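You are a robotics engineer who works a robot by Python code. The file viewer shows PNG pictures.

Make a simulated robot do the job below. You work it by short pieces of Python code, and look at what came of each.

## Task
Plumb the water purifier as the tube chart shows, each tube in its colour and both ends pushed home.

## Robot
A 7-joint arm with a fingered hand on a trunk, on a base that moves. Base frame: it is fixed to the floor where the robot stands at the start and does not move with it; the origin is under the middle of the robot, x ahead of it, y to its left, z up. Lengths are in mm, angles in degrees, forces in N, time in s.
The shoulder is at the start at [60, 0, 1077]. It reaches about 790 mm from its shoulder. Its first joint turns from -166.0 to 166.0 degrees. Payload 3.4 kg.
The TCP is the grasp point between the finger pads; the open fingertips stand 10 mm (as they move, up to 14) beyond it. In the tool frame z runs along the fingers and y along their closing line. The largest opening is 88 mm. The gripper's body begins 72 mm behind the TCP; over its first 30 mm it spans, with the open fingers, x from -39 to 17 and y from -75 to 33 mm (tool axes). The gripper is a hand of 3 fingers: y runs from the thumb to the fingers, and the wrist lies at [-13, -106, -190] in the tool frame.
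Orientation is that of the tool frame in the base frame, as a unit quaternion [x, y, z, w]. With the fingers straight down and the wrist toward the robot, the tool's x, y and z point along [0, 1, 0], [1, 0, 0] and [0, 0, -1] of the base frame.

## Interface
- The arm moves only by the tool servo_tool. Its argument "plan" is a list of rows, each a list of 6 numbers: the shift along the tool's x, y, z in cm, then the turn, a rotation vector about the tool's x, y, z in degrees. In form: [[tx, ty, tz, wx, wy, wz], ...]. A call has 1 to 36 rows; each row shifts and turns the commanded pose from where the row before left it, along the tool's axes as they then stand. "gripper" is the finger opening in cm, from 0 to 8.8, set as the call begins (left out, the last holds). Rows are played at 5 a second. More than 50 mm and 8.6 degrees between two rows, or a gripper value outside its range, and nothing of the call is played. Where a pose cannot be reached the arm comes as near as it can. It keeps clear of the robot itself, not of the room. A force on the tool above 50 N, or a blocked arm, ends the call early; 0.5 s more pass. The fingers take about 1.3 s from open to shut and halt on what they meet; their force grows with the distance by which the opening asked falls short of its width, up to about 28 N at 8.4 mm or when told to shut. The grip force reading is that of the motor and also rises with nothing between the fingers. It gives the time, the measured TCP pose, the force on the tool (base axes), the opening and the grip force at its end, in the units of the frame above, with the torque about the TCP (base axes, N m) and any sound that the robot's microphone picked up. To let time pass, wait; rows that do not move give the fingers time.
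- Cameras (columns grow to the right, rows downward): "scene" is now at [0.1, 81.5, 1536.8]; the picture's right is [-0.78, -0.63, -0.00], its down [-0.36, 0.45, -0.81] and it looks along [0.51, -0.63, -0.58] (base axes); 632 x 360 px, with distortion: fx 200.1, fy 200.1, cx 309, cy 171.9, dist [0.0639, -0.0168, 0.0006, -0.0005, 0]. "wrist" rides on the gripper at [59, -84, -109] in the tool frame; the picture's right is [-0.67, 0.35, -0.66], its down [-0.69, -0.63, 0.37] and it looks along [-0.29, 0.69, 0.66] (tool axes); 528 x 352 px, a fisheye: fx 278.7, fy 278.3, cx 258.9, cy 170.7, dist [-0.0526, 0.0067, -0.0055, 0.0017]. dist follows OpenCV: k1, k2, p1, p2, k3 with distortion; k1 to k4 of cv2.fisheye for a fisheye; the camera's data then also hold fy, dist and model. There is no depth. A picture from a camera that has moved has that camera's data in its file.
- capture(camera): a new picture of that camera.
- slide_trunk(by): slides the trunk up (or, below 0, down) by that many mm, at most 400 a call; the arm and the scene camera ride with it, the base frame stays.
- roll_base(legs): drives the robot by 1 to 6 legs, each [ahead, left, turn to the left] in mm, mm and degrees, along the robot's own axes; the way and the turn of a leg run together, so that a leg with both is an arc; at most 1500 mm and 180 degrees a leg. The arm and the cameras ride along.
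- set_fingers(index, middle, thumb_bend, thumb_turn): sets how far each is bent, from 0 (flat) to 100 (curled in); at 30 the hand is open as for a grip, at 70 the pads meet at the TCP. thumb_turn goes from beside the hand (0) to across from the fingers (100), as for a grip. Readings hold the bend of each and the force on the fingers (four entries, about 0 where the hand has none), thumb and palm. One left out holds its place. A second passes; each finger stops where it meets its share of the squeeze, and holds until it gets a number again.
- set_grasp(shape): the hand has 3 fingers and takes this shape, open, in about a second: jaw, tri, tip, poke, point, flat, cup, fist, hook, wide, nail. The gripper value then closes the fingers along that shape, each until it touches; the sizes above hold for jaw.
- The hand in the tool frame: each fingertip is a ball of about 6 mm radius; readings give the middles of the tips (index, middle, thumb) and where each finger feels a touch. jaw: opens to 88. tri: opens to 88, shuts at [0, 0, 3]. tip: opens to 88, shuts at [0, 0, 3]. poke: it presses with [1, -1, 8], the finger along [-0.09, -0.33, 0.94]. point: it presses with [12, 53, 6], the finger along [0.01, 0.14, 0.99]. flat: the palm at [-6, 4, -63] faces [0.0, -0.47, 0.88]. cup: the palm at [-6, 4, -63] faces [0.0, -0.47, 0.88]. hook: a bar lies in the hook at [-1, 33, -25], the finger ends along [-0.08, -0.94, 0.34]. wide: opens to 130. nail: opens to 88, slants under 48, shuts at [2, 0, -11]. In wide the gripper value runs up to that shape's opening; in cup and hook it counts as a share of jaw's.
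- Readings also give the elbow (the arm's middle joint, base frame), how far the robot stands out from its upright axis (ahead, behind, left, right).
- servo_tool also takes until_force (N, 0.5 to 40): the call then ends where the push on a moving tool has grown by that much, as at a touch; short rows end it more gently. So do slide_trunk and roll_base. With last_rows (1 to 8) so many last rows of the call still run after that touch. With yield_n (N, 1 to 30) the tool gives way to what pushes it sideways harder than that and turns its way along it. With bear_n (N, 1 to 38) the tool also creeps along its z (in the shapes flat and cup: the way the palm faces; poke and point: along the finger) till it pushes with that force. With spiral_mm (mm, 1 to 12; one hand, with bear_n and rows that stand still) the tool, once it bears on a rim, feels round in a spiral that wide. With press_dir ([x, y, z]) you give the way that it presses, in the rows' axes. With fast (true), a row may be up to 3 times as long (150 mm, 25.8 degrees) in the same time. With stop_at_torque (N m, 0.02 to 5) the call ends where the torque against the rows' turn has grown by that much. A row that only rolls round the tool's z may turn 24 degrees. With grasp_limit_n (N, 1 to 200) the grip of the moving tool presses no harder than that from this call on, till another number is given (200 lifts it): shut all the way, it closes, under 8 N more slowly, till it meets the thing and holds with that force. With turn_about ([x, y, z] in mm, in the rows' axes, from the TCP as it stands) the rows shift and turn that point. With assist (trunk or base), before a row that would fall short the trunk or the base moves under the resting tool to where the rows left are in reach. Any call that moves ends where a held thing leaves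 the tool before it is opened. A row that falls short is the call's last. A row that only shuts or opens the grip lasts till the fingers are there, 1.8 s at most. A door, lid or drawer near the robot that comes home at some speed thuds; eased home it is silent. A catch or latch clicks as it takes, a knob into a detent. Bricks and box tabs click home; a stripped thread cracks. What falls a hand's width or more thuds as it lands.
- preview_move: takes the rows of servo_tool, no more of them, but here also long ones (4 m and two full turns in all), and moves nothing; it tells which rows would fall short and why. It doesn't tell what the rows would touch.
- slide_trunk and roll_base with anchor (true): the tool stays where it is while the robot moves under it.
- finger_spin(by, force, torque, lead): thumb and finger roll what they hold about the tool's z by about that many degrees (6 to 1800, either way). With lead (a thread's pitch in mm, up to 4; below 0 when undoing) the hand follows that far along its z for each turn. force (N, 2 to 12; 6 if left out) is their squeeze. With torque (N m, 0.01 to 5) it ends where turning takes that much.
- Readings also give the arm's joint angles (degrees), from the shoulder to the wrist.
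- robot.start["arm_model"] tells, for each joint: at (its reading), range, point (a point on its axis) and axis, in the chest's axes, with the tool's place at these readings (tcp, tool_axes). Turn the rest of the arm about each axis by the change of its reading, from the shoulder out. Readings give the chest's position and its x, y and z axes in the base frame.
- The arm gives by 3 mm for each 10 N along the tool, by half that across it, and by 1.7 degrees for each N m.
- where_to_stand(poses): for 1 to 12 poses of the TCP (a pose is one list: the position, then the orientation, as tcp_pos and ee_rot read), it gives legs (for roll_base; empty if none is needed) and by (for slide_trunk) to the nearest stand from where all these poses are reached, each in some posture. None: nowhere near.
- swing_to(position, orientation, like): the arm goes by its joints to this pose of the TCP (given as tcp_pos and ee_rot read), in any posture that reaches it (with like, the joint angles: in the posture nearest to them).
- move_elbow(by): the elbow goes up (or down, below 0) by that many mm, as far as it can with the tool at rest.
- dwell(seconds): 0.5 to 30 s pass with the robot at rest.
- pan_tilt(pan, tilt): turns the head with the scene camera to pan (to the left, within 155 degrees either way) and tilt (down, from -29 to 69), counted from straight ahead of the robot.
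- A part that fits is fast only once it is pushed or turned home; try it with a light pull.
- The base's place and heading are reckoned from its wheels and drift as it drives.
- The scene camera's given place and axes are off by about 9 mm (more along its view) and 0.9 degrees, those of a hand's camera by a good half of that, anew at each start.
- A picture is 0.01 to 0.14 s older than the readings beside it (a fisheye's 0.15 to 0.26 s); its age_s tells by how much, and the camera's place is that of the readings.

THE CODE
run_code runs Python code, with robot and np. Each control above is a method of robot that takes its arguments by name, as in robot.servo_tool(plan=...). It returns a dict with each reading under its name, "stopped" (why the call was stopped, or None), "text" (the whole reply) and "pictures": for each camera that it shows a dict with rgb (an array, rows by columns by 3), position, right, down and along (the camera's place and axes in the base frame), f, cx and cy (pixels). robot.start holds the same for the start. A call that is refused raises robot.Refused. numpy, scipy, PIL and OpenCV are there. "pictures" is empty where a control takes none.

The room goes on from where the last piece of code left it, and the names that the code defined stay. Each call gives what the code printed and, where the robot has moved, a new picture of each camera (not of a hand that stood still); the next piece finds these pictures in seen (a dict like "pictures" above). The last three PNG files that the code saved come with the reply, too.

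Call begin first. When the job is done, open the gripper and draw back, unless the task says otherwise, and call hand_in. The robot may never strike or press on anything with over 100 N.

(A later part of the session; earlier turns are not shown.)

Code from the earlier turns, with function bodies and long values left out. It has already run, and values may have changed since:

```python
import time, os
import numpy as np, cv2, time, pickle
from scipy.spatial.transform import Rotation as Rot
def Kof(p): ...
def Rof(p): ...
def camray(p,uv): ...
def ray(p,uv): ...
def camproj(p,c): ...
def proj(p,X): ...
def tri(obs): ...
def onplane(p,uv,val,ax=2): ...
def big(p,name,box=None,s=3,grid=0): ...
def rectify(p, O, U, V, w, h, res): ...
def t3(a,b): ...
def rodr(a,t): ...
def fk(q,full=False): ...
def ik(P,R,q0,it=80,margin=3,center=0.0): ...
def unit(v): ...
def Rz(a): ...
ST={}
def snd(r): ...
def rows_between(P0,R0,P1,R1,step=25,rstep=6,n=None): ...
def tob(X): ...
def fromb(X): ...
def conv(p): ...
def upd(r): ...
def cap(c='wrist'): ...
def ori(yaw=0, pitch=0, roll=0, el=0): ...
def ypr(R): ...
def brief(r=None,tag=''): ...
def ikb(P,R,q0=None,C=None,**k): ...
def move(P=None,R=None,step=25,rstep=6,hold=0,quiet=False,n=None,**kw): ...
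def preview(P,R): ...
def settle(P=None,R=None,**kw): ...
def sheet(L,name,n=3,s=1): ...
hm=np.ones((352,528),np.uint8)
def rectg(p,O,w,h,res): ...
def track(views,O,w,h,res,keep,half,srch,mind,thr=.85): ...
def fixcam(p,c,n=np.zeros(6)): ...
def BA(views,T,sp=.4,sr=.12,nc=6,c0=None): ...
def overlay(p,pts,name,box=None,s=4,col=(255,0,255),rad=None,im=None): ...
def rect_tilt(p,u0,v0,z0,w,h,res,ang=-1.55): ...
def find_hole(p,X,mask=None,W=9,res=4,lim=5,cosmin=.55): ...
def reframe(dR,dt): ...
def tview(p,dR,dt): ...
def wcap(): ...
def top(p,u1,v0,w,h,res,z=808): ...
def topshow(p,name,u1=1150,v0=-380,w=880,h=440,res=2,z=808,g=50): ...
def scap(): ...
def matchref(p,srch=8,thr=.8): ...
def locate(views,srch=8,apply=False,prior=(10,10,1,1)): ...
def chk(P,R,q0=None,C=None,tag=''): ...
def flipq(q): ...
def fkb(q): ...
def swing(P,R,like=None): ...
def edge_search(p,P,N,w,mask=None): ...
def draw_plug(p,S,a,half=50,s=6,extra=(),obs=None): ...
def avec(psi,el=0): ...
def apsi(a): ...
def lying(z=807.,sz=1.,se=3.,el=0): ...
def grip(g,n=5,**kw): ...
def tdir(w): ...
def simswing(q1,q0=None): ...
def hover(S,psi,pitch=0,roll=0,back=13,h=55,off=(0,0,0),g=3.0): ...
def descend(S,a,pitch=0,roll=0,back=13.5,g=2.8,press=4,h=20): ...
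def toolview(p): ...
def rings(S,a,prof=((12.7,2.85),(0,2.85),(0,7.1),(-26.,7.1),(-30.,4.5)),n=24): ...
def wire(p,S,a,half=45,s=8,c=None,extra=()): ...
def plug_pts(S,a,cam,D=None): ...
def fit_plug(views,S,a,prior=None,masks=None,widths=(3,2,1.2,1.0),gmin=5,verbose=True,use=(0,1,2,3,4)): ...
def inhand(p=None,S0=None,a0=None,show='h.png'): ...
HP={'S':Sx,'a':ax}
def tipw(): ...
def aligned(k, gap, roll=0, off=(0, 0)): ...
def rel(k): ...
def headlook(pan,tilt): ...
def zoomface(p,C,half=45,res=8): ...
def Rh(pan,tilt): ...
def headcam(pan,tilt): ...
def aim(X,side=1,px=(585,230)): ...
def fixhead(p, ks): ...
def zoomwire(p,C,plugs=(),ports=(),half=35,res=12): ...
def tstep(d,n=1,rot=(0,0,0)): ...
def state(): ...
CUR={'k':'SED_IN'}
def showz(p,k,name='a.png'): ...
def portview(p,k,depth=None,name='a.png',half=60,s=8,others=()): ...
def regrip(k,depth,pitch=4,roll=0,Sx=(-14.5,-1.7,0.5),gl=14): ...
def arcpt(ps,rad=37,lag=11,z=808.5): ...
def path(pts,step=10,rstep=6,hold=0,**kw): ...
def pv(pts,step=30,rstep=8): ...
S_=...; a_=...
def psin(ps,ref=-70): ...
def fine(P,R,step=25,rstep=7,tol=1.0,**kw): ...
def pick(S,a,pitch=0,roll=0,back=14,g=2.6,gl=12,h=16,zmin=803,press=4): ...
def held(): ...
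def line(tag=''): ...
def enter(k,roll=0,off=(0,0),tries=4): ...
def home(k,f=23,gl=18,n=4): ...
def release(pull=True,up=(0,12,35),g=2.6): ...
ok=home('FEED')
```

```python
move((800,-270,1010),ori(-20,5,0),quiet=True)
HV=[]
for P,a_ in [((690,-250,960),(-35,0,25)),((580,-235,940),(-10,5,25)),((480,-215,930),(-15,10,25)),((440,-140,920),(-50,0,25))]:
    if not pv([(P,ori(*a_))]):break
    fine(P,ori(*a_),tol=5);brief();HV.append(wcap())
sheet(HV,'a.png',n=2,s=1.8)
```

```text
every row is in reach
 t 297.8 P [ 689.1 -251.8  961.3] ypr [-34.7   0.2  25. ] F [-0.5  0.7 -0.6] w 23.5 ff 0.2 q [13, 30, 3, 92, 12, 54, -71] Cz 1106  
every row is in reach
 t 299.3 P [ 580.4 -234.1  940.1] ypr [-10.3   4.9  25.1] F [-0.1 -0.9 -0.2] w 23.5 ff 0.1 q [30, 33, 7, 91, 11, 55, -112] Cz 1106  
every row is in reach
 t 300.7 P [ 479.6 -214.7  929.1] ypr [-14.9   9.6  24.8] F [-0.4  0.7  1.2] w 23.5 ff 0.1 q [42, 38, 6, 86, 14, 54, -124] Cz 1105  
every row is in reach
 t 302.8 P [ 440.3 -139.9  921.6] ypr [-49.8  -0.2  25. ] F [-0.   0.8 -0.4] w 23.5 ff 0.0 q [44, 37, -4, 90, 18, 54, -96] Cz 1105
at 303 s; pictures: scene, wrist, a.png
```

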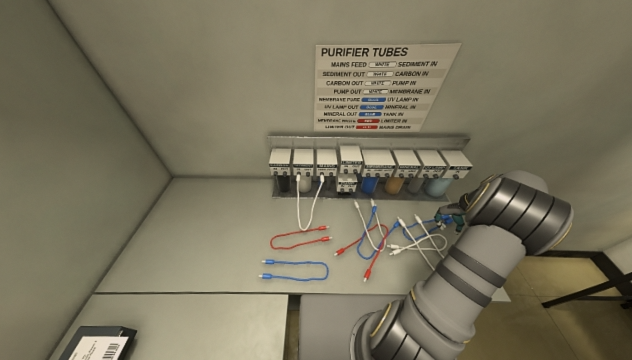

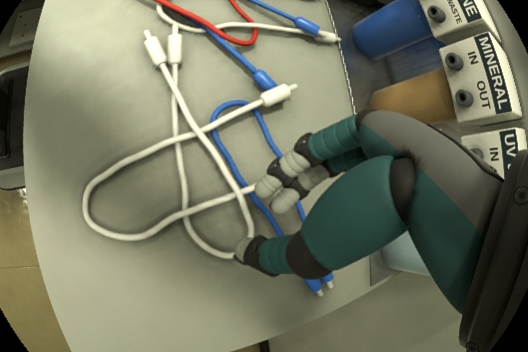

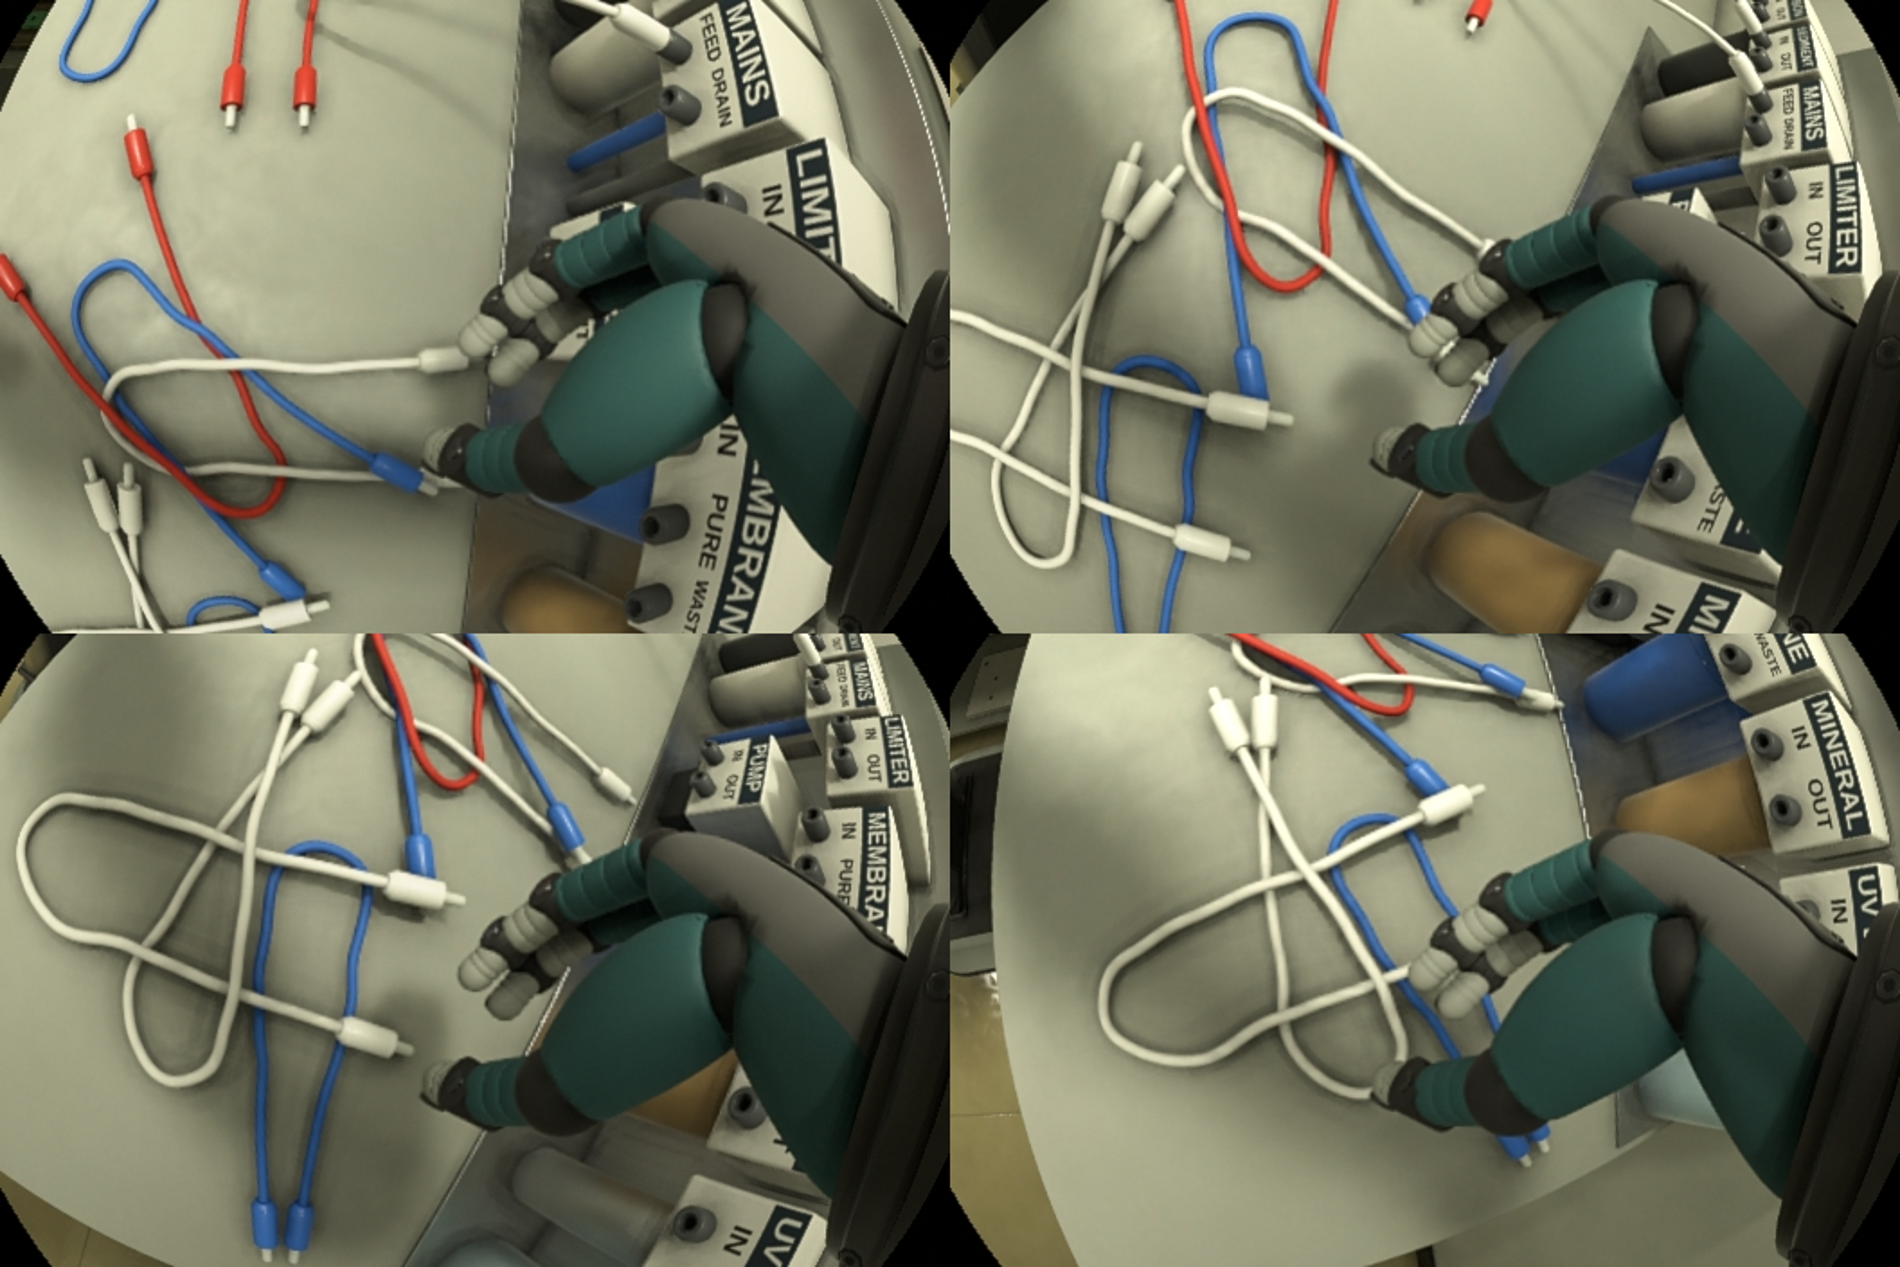

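```python
def tri_plug(views,S0,psi,el=0,prior=None,name=None):
    S,a=fit_plug(views,S0,avec(psi,el),prior=prior,masks=[hm]*len(views),widths=(4,3,2,1.2,1.0))
    if name:sheet([draw_plug(p,S,a,half=40,s=5) for p in views],name,n=len(views))
    return S,a
ims=[top(p,640,-300,220,220,3,z=818) for p in HV[1:]];sheet(ims,'b.png',n=3)
X_,e=tri([(HV[1],((1268-950)/1.8,415/1.8)),(HV[2],(446/1.8,(897-634)/1.8)),(HV[3],((1471-950)/1.8,(796-634)/1.8))]);print(X_,e)
Y_,e=tri([(HV[1],((1206-950)/1.8,404/1.8)),(HV[2],(386/1.8,(880-634)/1.8)),(HV[3],((1421-950)/1.8,(814-634)/1.8))]);print(Y_,e)
Sa,aa=tri_plug(HV[1:],X_,*apsi(unit(X_-Y_)),name='a.png')
```

```text
[ 545.76 -233.73  821.34] [1.8, 1.5, 0.6]
[ 534.36 -202.97  818.25] [0.7, 1.1, 1.6]
fit S [ 545.67 -233.15  816.88] a [0.378, -0.903, 0.204] psi,el [22.7 11.8] n [[20, 10, 6, 3, 6], [20, 10, 6, 3, 6], [4, 1, 4, 2, 3]] rms 0.92
at 303 s; pictures: b.png, a.png
```

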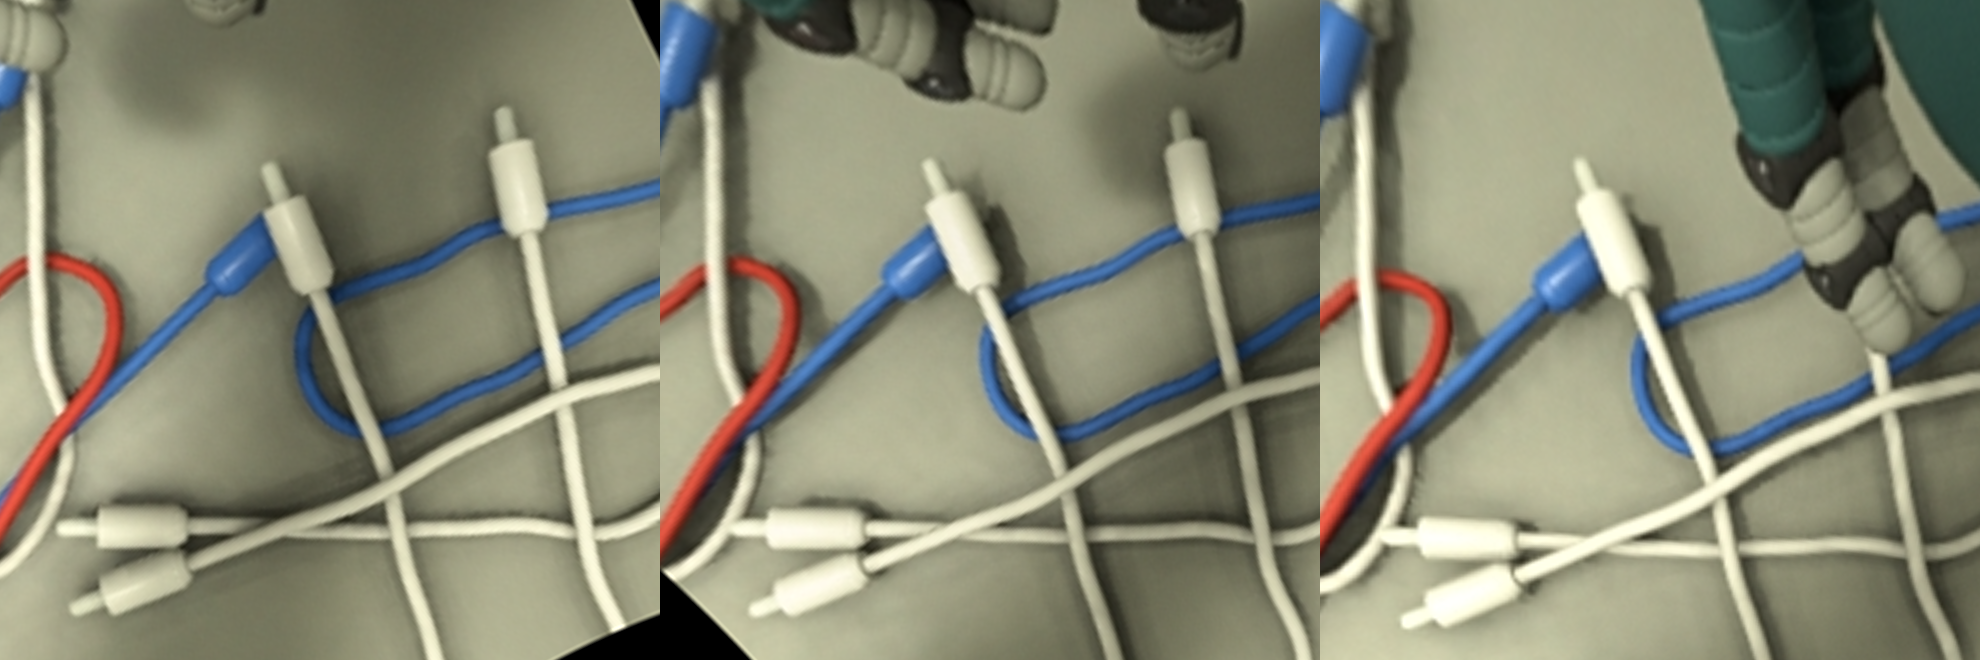

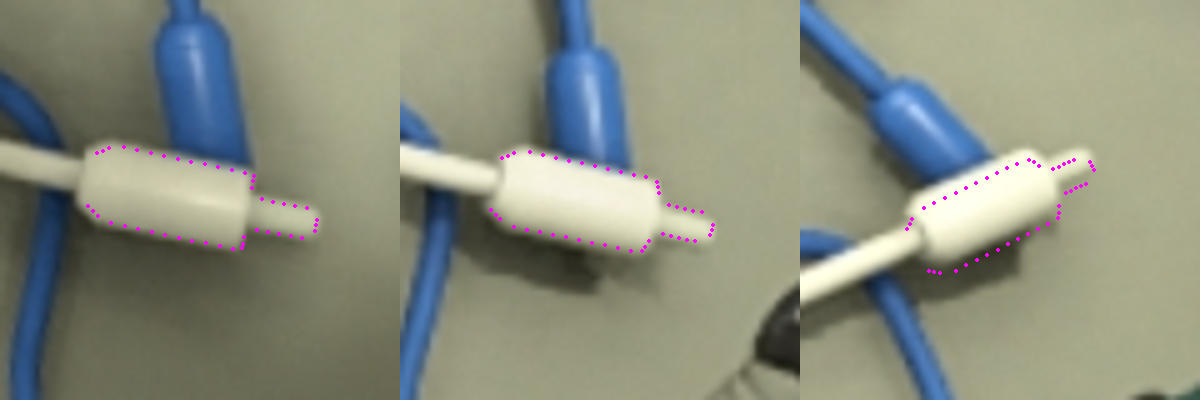

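```python
pts=[((455,-245,870),ori(-25,0,0))];pv(pts);fine(*pts[0]);a=wcap();brief()
pts=[((462,-265,860),ori(8,0,10))];pv(pts);fine(*pts[0]);b=wcap();brief()
Sa,aa=tri_plug([HV[2],a,b],(468,-253,811),7,name='a.png')
```

```text
every row is in reach
 t 305.1 P [ 454.3 -246.   870.8] ypr [-25.    0.4  -0. ] F [ 0.3  1.3 -0.2] w 23.5 ff 0.0 q [50, 71, 10, 44, 26, 79, -117] Cz 1105  
would fall short: row 4, 5 (row 4: the arm is stretched; short by 4.0 mm and 3.0 degrees; no clear posture reaches the last pose from here; it does with the base 100.0 mm ahead and 0.0 to the left; it does with the tool turned by [-10.0, 11.0, 2.0] degrees about the base axes; with assist the robot looks for a place from which the rows are in reach)
err 8.1 11.7 t 306.9 P [ 461.6 -257.5  863.2] ypr [-3.4  1.2  6.9] F [-0.4 -0.4 -0.4] w 23.5 ff 0.1 q [42, 87, 8, 14, 17, 97, -126] Cz 1105  ['out of reach, approached as far as the arm can: row 4 (row 4: the arm is stretched; short by 4.0 mm and 4.0 degrees)']
err 8.3 10.6 t 308.2 P [ 463.8 -257.5  863. ] ypr [-2.3  0.5  7.4] F [ 0.8  0.6 -0.3] w 23.5 ff 0.1 q [41, 85, 8, 14, 16, 98, -126] Cz 1095  ['out of reach, approached as far as the arm can: row 1 (row 1: the arm is stretched; short by 4.0 mm and 4.0 degrees)']
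 t 308.2 P [ 463.8 -257.5  863. ] ypr [-2.3  0.5  7.4] F [ 0.8  0.6 -0.3] w 23.5 ff 0.1 q [41, 85, 8, 14, 16, 98, -126] Cz 1095  ['out of reach, approached as far as the arm can: row 1 (row 1: the arm is stretched; short by 4.0 mm and 4.0 degrees)']
fit S [ 465.33 -251.46  817.74] a [0.196, -0.98, -0.015] psi,el [11.3 -0.9] n [[20, 9, 6, 3, 6], [20, 10, 6, 2, 6], [20, 10, 6, 3, 5]] rms 0.79
at 308 s; pictures: scene, wrist, a.png
```

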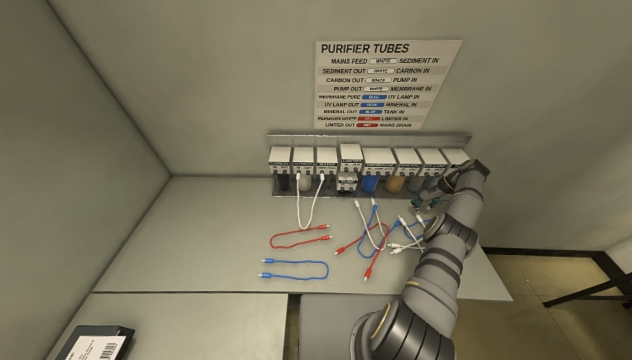

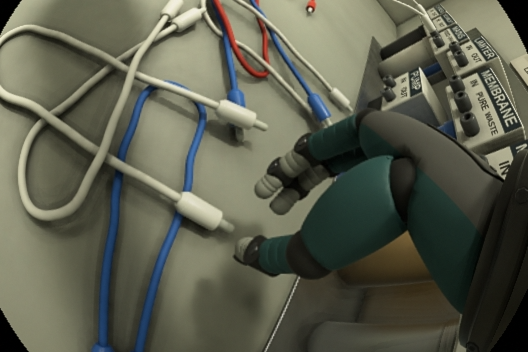

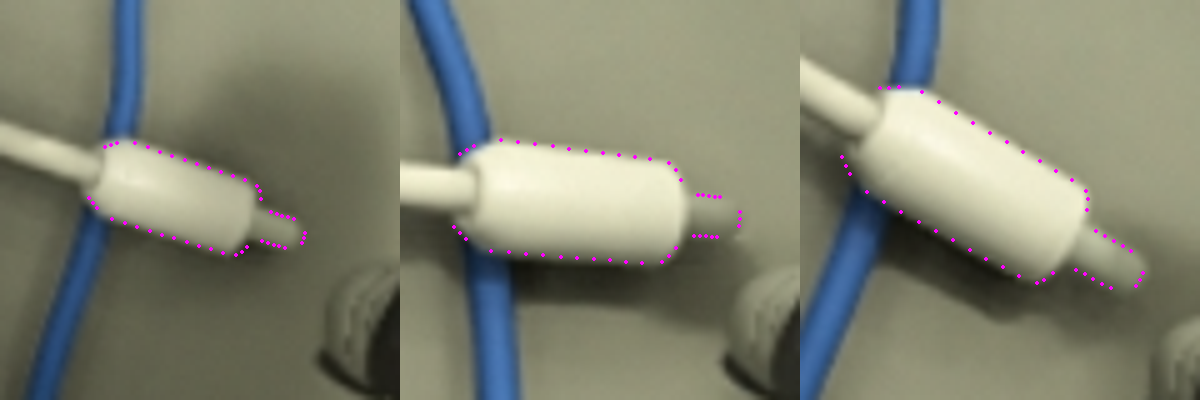

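```python
def reloc(us=None,z=1010,v=-235):
    u=ST['C'][0];L=[]
    for P,a_ in us or [((u-40,v,z),(-55,0,-20)),((u+30,v,z),(-45,0,-20))]:
        fine(P,ori(*a_),tol=6);L.append(wcap())
    locate(L,10,apply=True,prior=(10,10,.2,1));print('C',ST['C']);return L
move((560,-230,990),ori(-40,0,-10),quiet=True)
r=upd(robot.roll_base(legs=[[0,-90,0]]));brief()
reloc([((540,-235,1000),(-55,0,-20)),((450,-235,1000),(-60,0,-20))])
pts=[((445,-270,880),ori(0,0,35))];pv(pts);fine(*pts[0]);a=wcap();brief()
pts=[((450,-268,850),ori(5,0,-8))];pv(pts);fine(*pts[0]);b=wcap();brief()
Sa,aa=tri_plug([a,b],(466,-252,814),10,name='a.png')
```

```text
t 311.6 P [ 467.7 -231.4  989.7] ypr [-39.9   0.3  -9.9] F [1.  0.3 0.1] w 23.5 ff 0.1 q [56, 34, 17, 91, 43, 64, -113] Cz 1103  
locate [111, 71] z [-2.59  0.27 -0.12  0.34] sd [0.68 0.42 0.18 0.08] at tcp [ 0.24 -0.39 -0.12] med 0.15
C [ 648.42  242.08 1101.85]
every row is in reach
 t 317.6 P [ 445.2 -270.6  879.5] ypr [-0.2  0.2 35. ] F [ 0.2 -0.4 -0.1] w 23.5 ff 0.1 q [24, 50, 2, 74, 0, 56, -112] Cz 1102  
every row is in reach
err 2.7 2.7 t 319.4 P [ 449.7 -268.5  852.7] ypr [ 4.7 -0.1 -5.3] F [-0.1  0.4  1. ] w 23.5 ff 0.0 q [38, 89, 15, 15, 18, 103, -127] Cz 1102  ['out of reach, approached as far as the arm can: row 7 (row 7: the arm is stretched; short by 2.0 mm and 3.0 degrees)']
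err 1.3 2.7 t 319.9 P [ 450.6 -267.2  850.9] ypr [ 4.8 -0.2 -5.3] F [0.3 0.5 0.2] w 23.5 ff 0.2 q [38, 89, 15, 15, 17, 103, -127] Cz 1102  
 t 319.9 P [ 450.6 -267.2  850.9] ypr [ 4.8 -0.2 -5.3] F [0.3 0.5 0.2] w 23.5 ff 0.2 q [38, 89, 15, 15, 17, 103, -127] Cz 1102  
fit S [ 467.15 -254.71  809.96] a [0.203, -0.978, -0.054] psi,el [11.7 -3.1] n [[20, 10, 6, 3, 6], [20, 10, 4, 2, 5]] rms 0.92
at 320 s; pictures: scene, wrist, a.png
```

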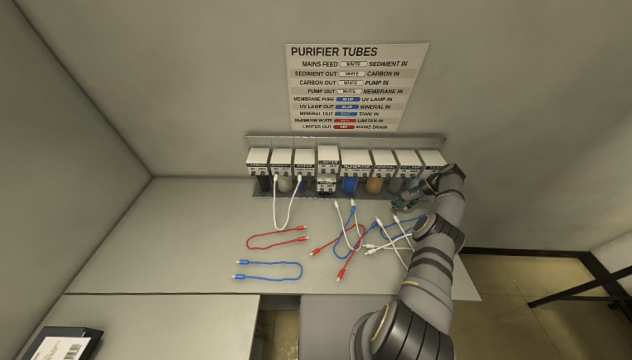

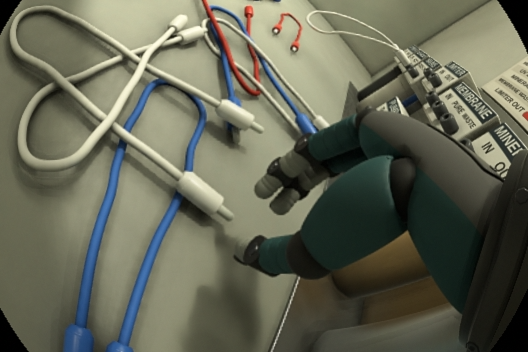

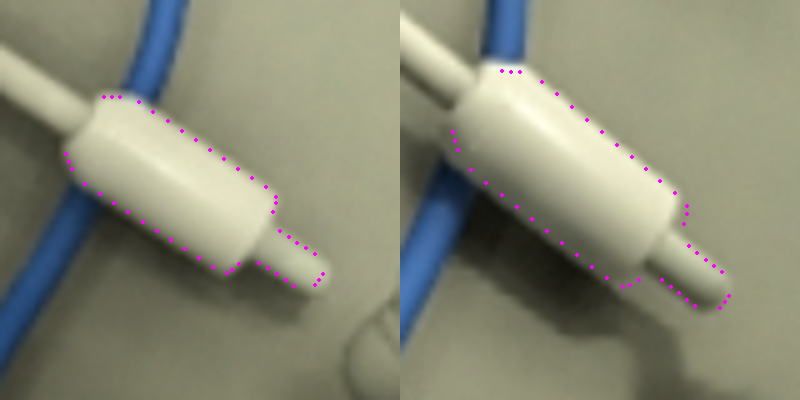

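```python
def pick_air(S,a,pitch=0,roll=0,back=14,g=2.6,gl=12,deep=0.5,h=18):
    # grasp with the sleeve's axis at tool z = deep; stops at any touch on the way down
    S=np.array(S,float);ps,el=apsi(a);R=ori(ps,pitch,roll,el);G=S-unit(a)*back-R@np.array([0,-1.2,deep])
    fine(G-R[:,2]*h,R,gripper=g)
    r=upd(robot.servo_tool(plan=rows_between(ST['P'],ST['R'],G,R,step=3)+[[0]*6],until_force=3));brief(r,'down');print('   ',r['finger forces'],r.get('touch'))
    St=(S-ST['P'])@ST['R'];at=a@ST['R'];print('   plug in tool',St.round(1),at.round(3))
    if (St-at*back)[2]>4.5:print('NOT DOWN');return False
    r=upd(robot.servo_tool(plan=[[0]*6]*2,gripper=0,grasp_limit_n=gl));brief(r,'shut');print('   ',r['fingertips'],r['finger forces'],r.get('touch'))
    HP['S']=np.array([St[0],-1.8,St[2]]);at[1]=0;HP['a']=unit(at);CUR['t0']=r['time']
    return r['gripper_width']>4
if pick_air(Sa+[0,0,1.3],aa):
    path([(ST['P']+[0,0,30],None)],step=10);a=wcap();inhand()
    path([((480,-255,920),ori(0))],step=15,hold=1);s1=scap();b=wcap();state()
    sheet([a,b],'a.png',n=2,s=1.7)
```

```text
down t 323.5 P [ 466.9 -240.8  812.3] ypr [11.8 -3.7  0.2] F [-0.3 -1.5 -1. ] w 23.5 ff 0.1 q [38, 77, 12, 45, 12, 87, -135] Cz 1102  
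    [0.0, 0.0, 0.0, 0.0, 0.0, 0.1] None
   plug in tool [-13.7  -2.6   0.1] [-1.   -0.   -0.01]
shut t 324.8 P [ 466.8 -240.8  811.9] ypr [11.8 -3.7  0.2] F [ 0.1 -0.5 -0.3] w 5.1 ff 12.1 q [38, 77, 12, 45, 12, 87, -135] Cz 1102  
    [[7.9, 8.0, 4.2], [-8.2, 8.7, 2.4], [0.2, -10.6, 3.0]] [6.8, 5.3, 0.0, 0.0, 11.6, 0.0] [[7.8, 5.0, 2.0], [-8.5, 6.7, 1.5], [-0.4, -8.3, -0.5]]
path err 2.1 t 326.1 P [ 466.9 -239.1  843. ] ypr [11.9 -3.4  0.4] F [0.2 0.3 0.2] w 5.3 ff 11.8 q [38, 72, 13, 48, 12, 88, -134] Cz 1102  
inhand S [-12.07  -0.85  -0.25] yaw 0.1 pitch 0.2 tip [-24.77  -0.83  -0.21] yc -0.9 n [11  6]
path err 0.4 t 328.3 P [ 479.8 -255.1  919.7] ypr [-0.1 -0.2 -0.5] F [ 0.7 -0.1 -0.2] w 5.3 ff 12.1 q [42, 58, 16, 60, 19, 83, -125] Cz 1102  
 t 328.3 P [ 479.8 -255.1  919.7] ypr [-0.1 -0.2 -0.5] F [ 0.7 -0.1 -0.2] w 5.3 ff 12.1 q [42, 58, 16, 60, 19, 83, -125] Cz 1102  
   tip [-389.2   59.8  -40.3] T [-0.01 -0.    0.02] tips [[7.9, 8.0, 4.2], [-8.2, 8.7, 2.4], [-1.3, -9.9, 2.2]] ff [6.7, 4.8, 0.0, 0.0, 10.7, 0.1] touch [[8.0, 4.8, 0.9], [-8.2, 6.0, 1.0], [0.0, -7.5, 0.2]]
at 328 s; pictures: scene, wrist, h.png, a.png
```

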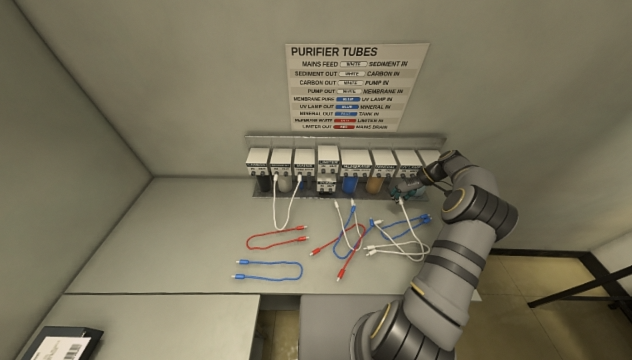

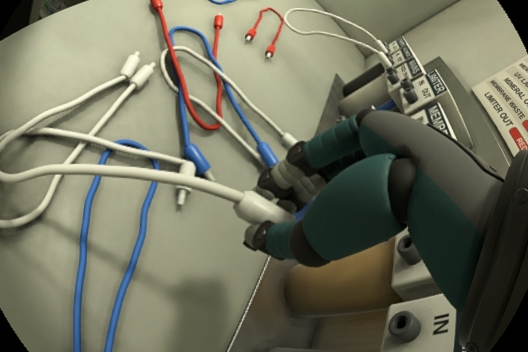

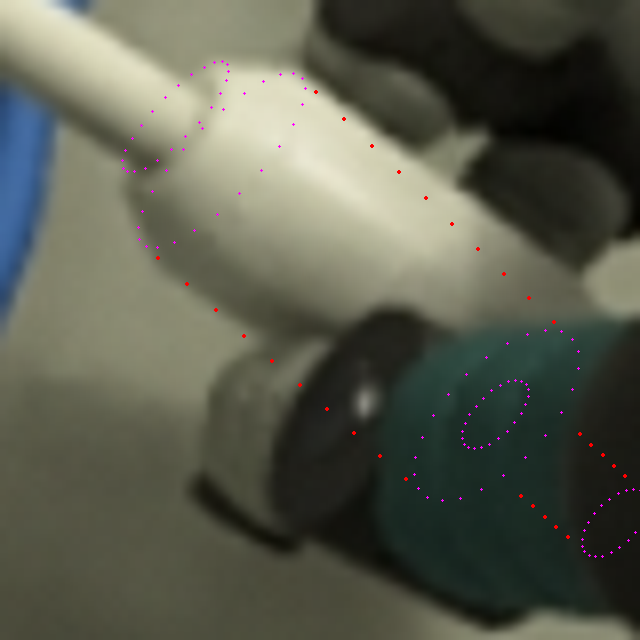

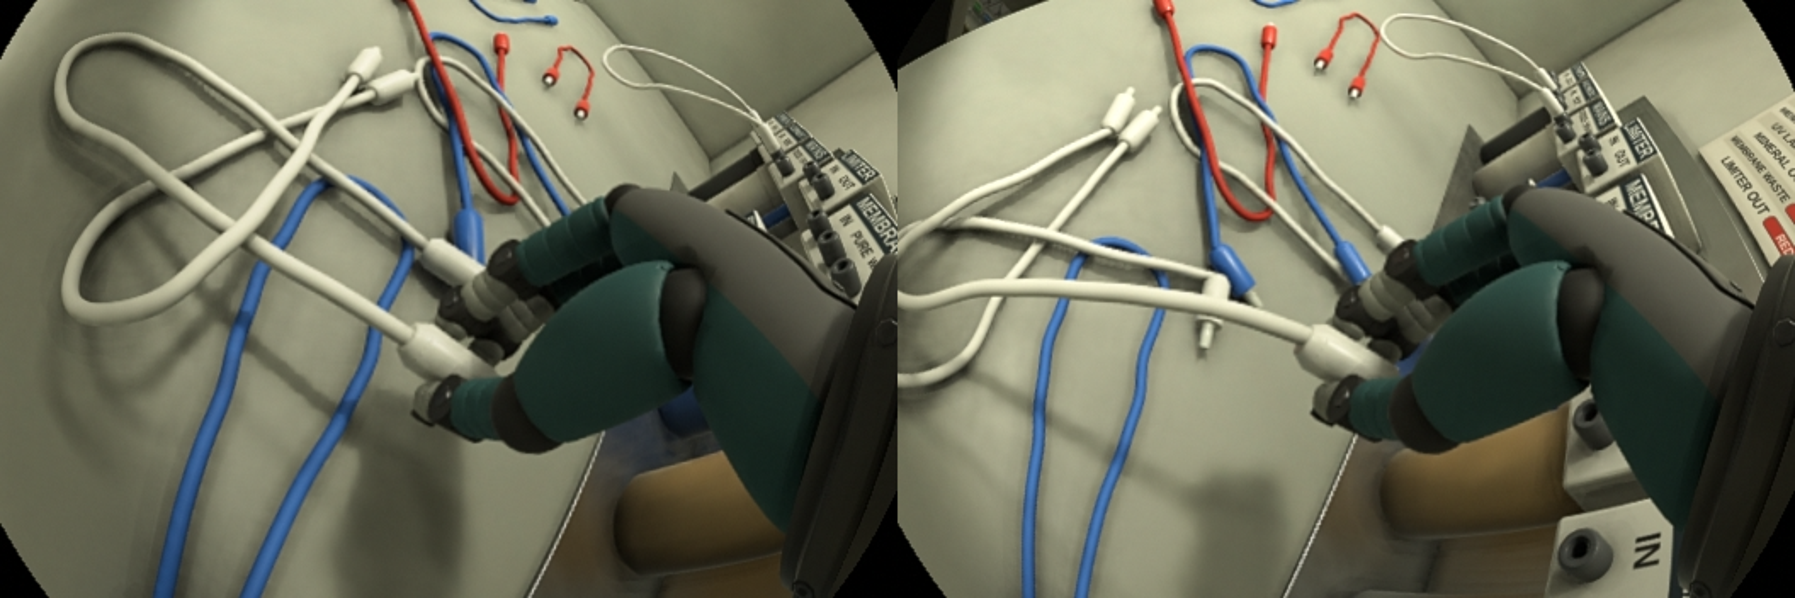

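```python
L=[s1['rgb'][170:300,330:500]]
path([((490,-260,1010),ori(0,0,0,10))],step=20,hold=1);s1=scap();L.append(s1['rgb'][170:300,330:500]);b=wcap()
sheet(L,'a.png',n=2,s=5)
```

```text
path err 0.5 t 329.7 P [ 490.2 -260.4 1010.2] ypr [-0.1 10.1  0.3] F [-0.2  0.6 -0.1] w 5.3 ff 13.0 q [46, 42, 20, 71, 24, 81, -128] Cz 1102
at 330 s; pictures: scene, wrist, a.png
```

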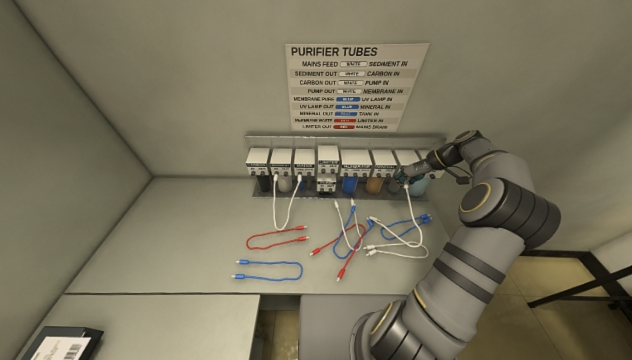

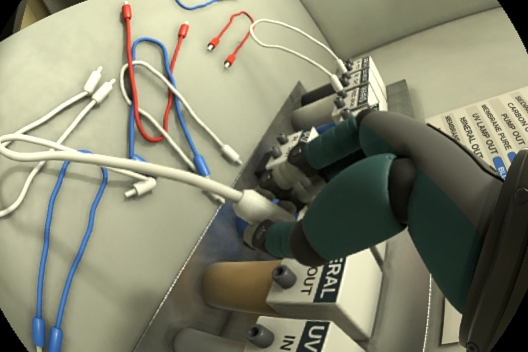

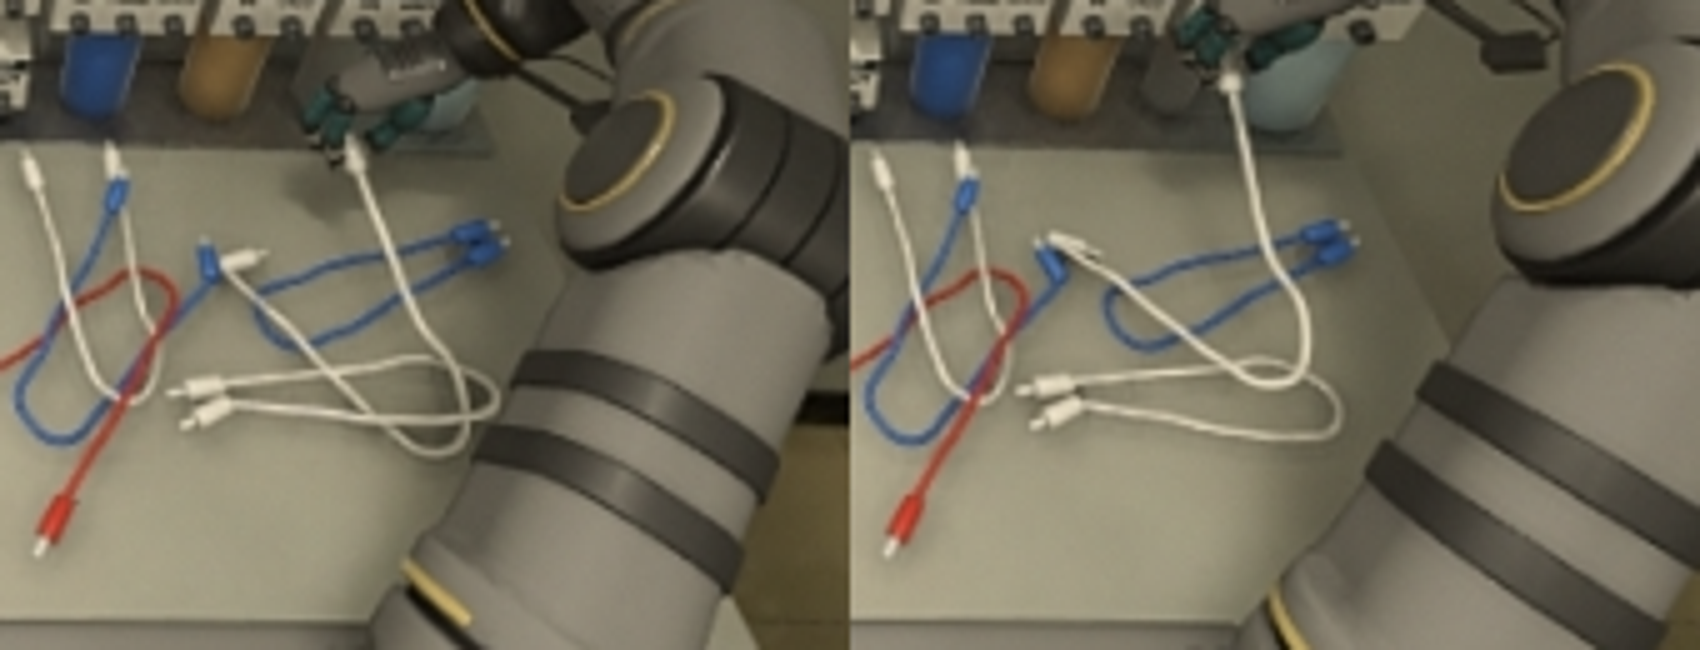

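```python
pts=[((520,-225,1080),ori(0,0,0,15)),((600,-190,1160),ori(0,0,0,25))]
pv(pts);path(pts,step=25,hold=2);s1=scap();b=wcap();state()
big(s1,'a.png',(200,100,500,300),s=5)
```

```text
every row is in reach
path err 64.2 t 331.9 P [ 556.4 -210.1 1117.5] ypr [-0.3 19.8 -0.1] F [-0.  -0.5  0.7] w 0.0 ff 8.1 q [54, 12, 25, 95, 37, 80, -133] Cz 1103 stopped in row 8: the held thing left the tool; the commanded pose is now the measured one ['heard: thud', 'stopped in row 8: the held thing left the tool; the commanded pose is now the measured one']
 t 331.9 P [ 556.4 -210.1 1117.5] ypr [-0.3 19.8 -0.1] F [-0.  -0.5  0.7] w 0.0 ff 8.1 q [54, 12, 25, 95, 37, 80, -133] Cz 1103 stopped in row 8: the held thing left the tool; the commanded pose is now the measured one ['heard: thud', 'stopped in row 8: the held thing left the tool; the commanded pose is now the measured one']
   tip [-312.7  106.4  166. ] T [ 0.03  0.01 -0.01] tips [[7.9, 3.2, 4.3], [-6.6, 2.6, 3.1], [-0.8, -5.5, 3.6]] ff [0.1, 0.0, 0.0, 0.0, 0.0, 0.0] touch None
at 332 s; pictures: scene, wrist, a.png
```

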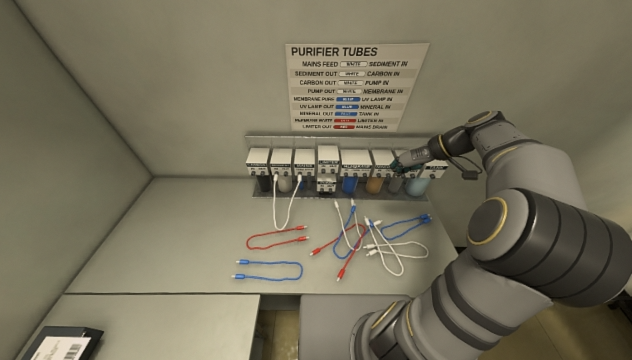

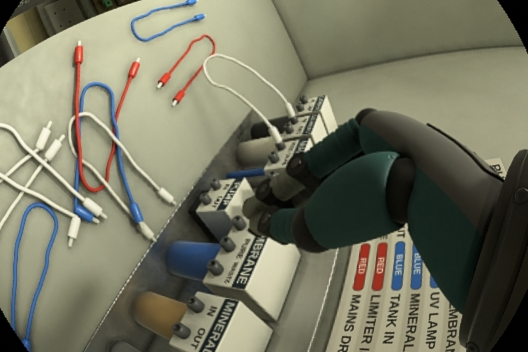

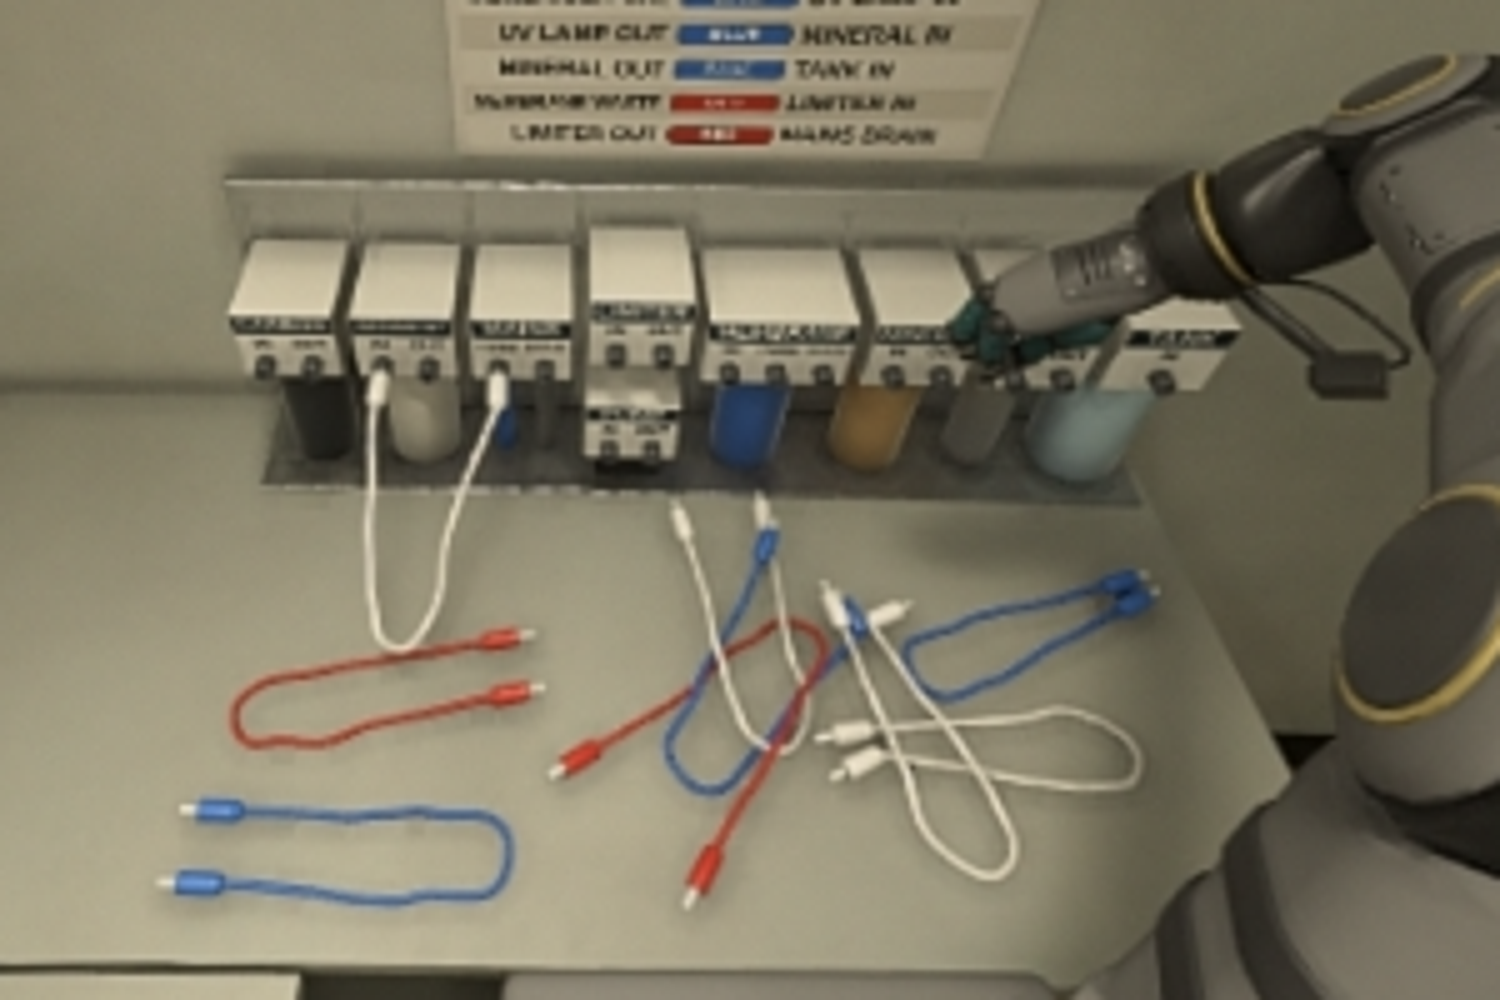

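```python
import glob;print(os.getcwd(),glob.glob('*')[:40])
tv=toolview(a)
sheet([wire(tv,np.array([-12,-1,-.3]),unit([-1,0,np.tan(np.radians(p_))]),half=45,s=6,c=(258,215)) for p_ in(0,-8)]+[wire(tv,np.array([-12.5,-1,-2.8]),unit([-1,0,np.tan(np.radians(-10))]),half=45,s=6,c=(258,215))],'a.png',n=3)
```

```text
/workdir/runs/start0 ['now.json', 'lib3.py', 'wrist_big.png', 'a.png', 'h.png', 'V.pkl', 'lib.py', 'lib2.py', 'printed.txt', 'scene_big.png', 'pics', 'b.png']
at 332 s; pictures: a.png
```

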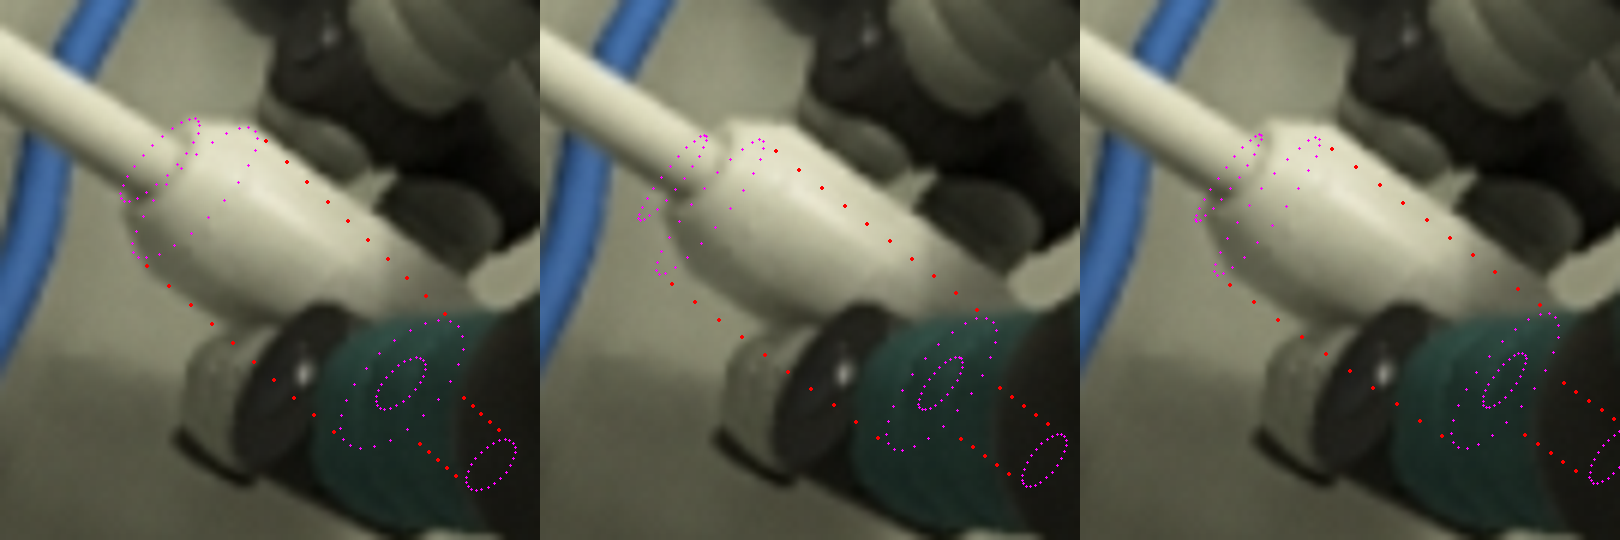

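```python
pts=[((520,-215,960),ori(-20,5,20))];pv(pts);fine(*pts[0],gripper=2.6);a=wcap();brief()
pts=[((490,-200,890),ori(-50,0,15))];pv(pts);fine(*pts[0]);b=wcap();brief()
topshow(a,'a.png',720,-330,350,350,3.5);topshow(b,'b.png',640,-290,180,150,6,g=20)
```

```text
every row is in reach
 t 334.8 P [ 519.8 -215.4  960.6] ypr [-20.4   5.2  20.5] F [ 0.3 -0.2  0. ] w 25.5 ff 0.1 q [38, 25, 17, 101, 12, 52, -101] Cz 1103  
every row is in reach
 t 336.2 P [ 489.4 -200.4  890.6] ypr [-49.9  -0.1  14.9] F [-0.1  0.1  0.3] w 25.5 ff 0.1 q [43, 33, 13, 105, 23, 38, -89] Cz 1103
at 336 s; pictures: scene, wrist, a.png, b.png
```

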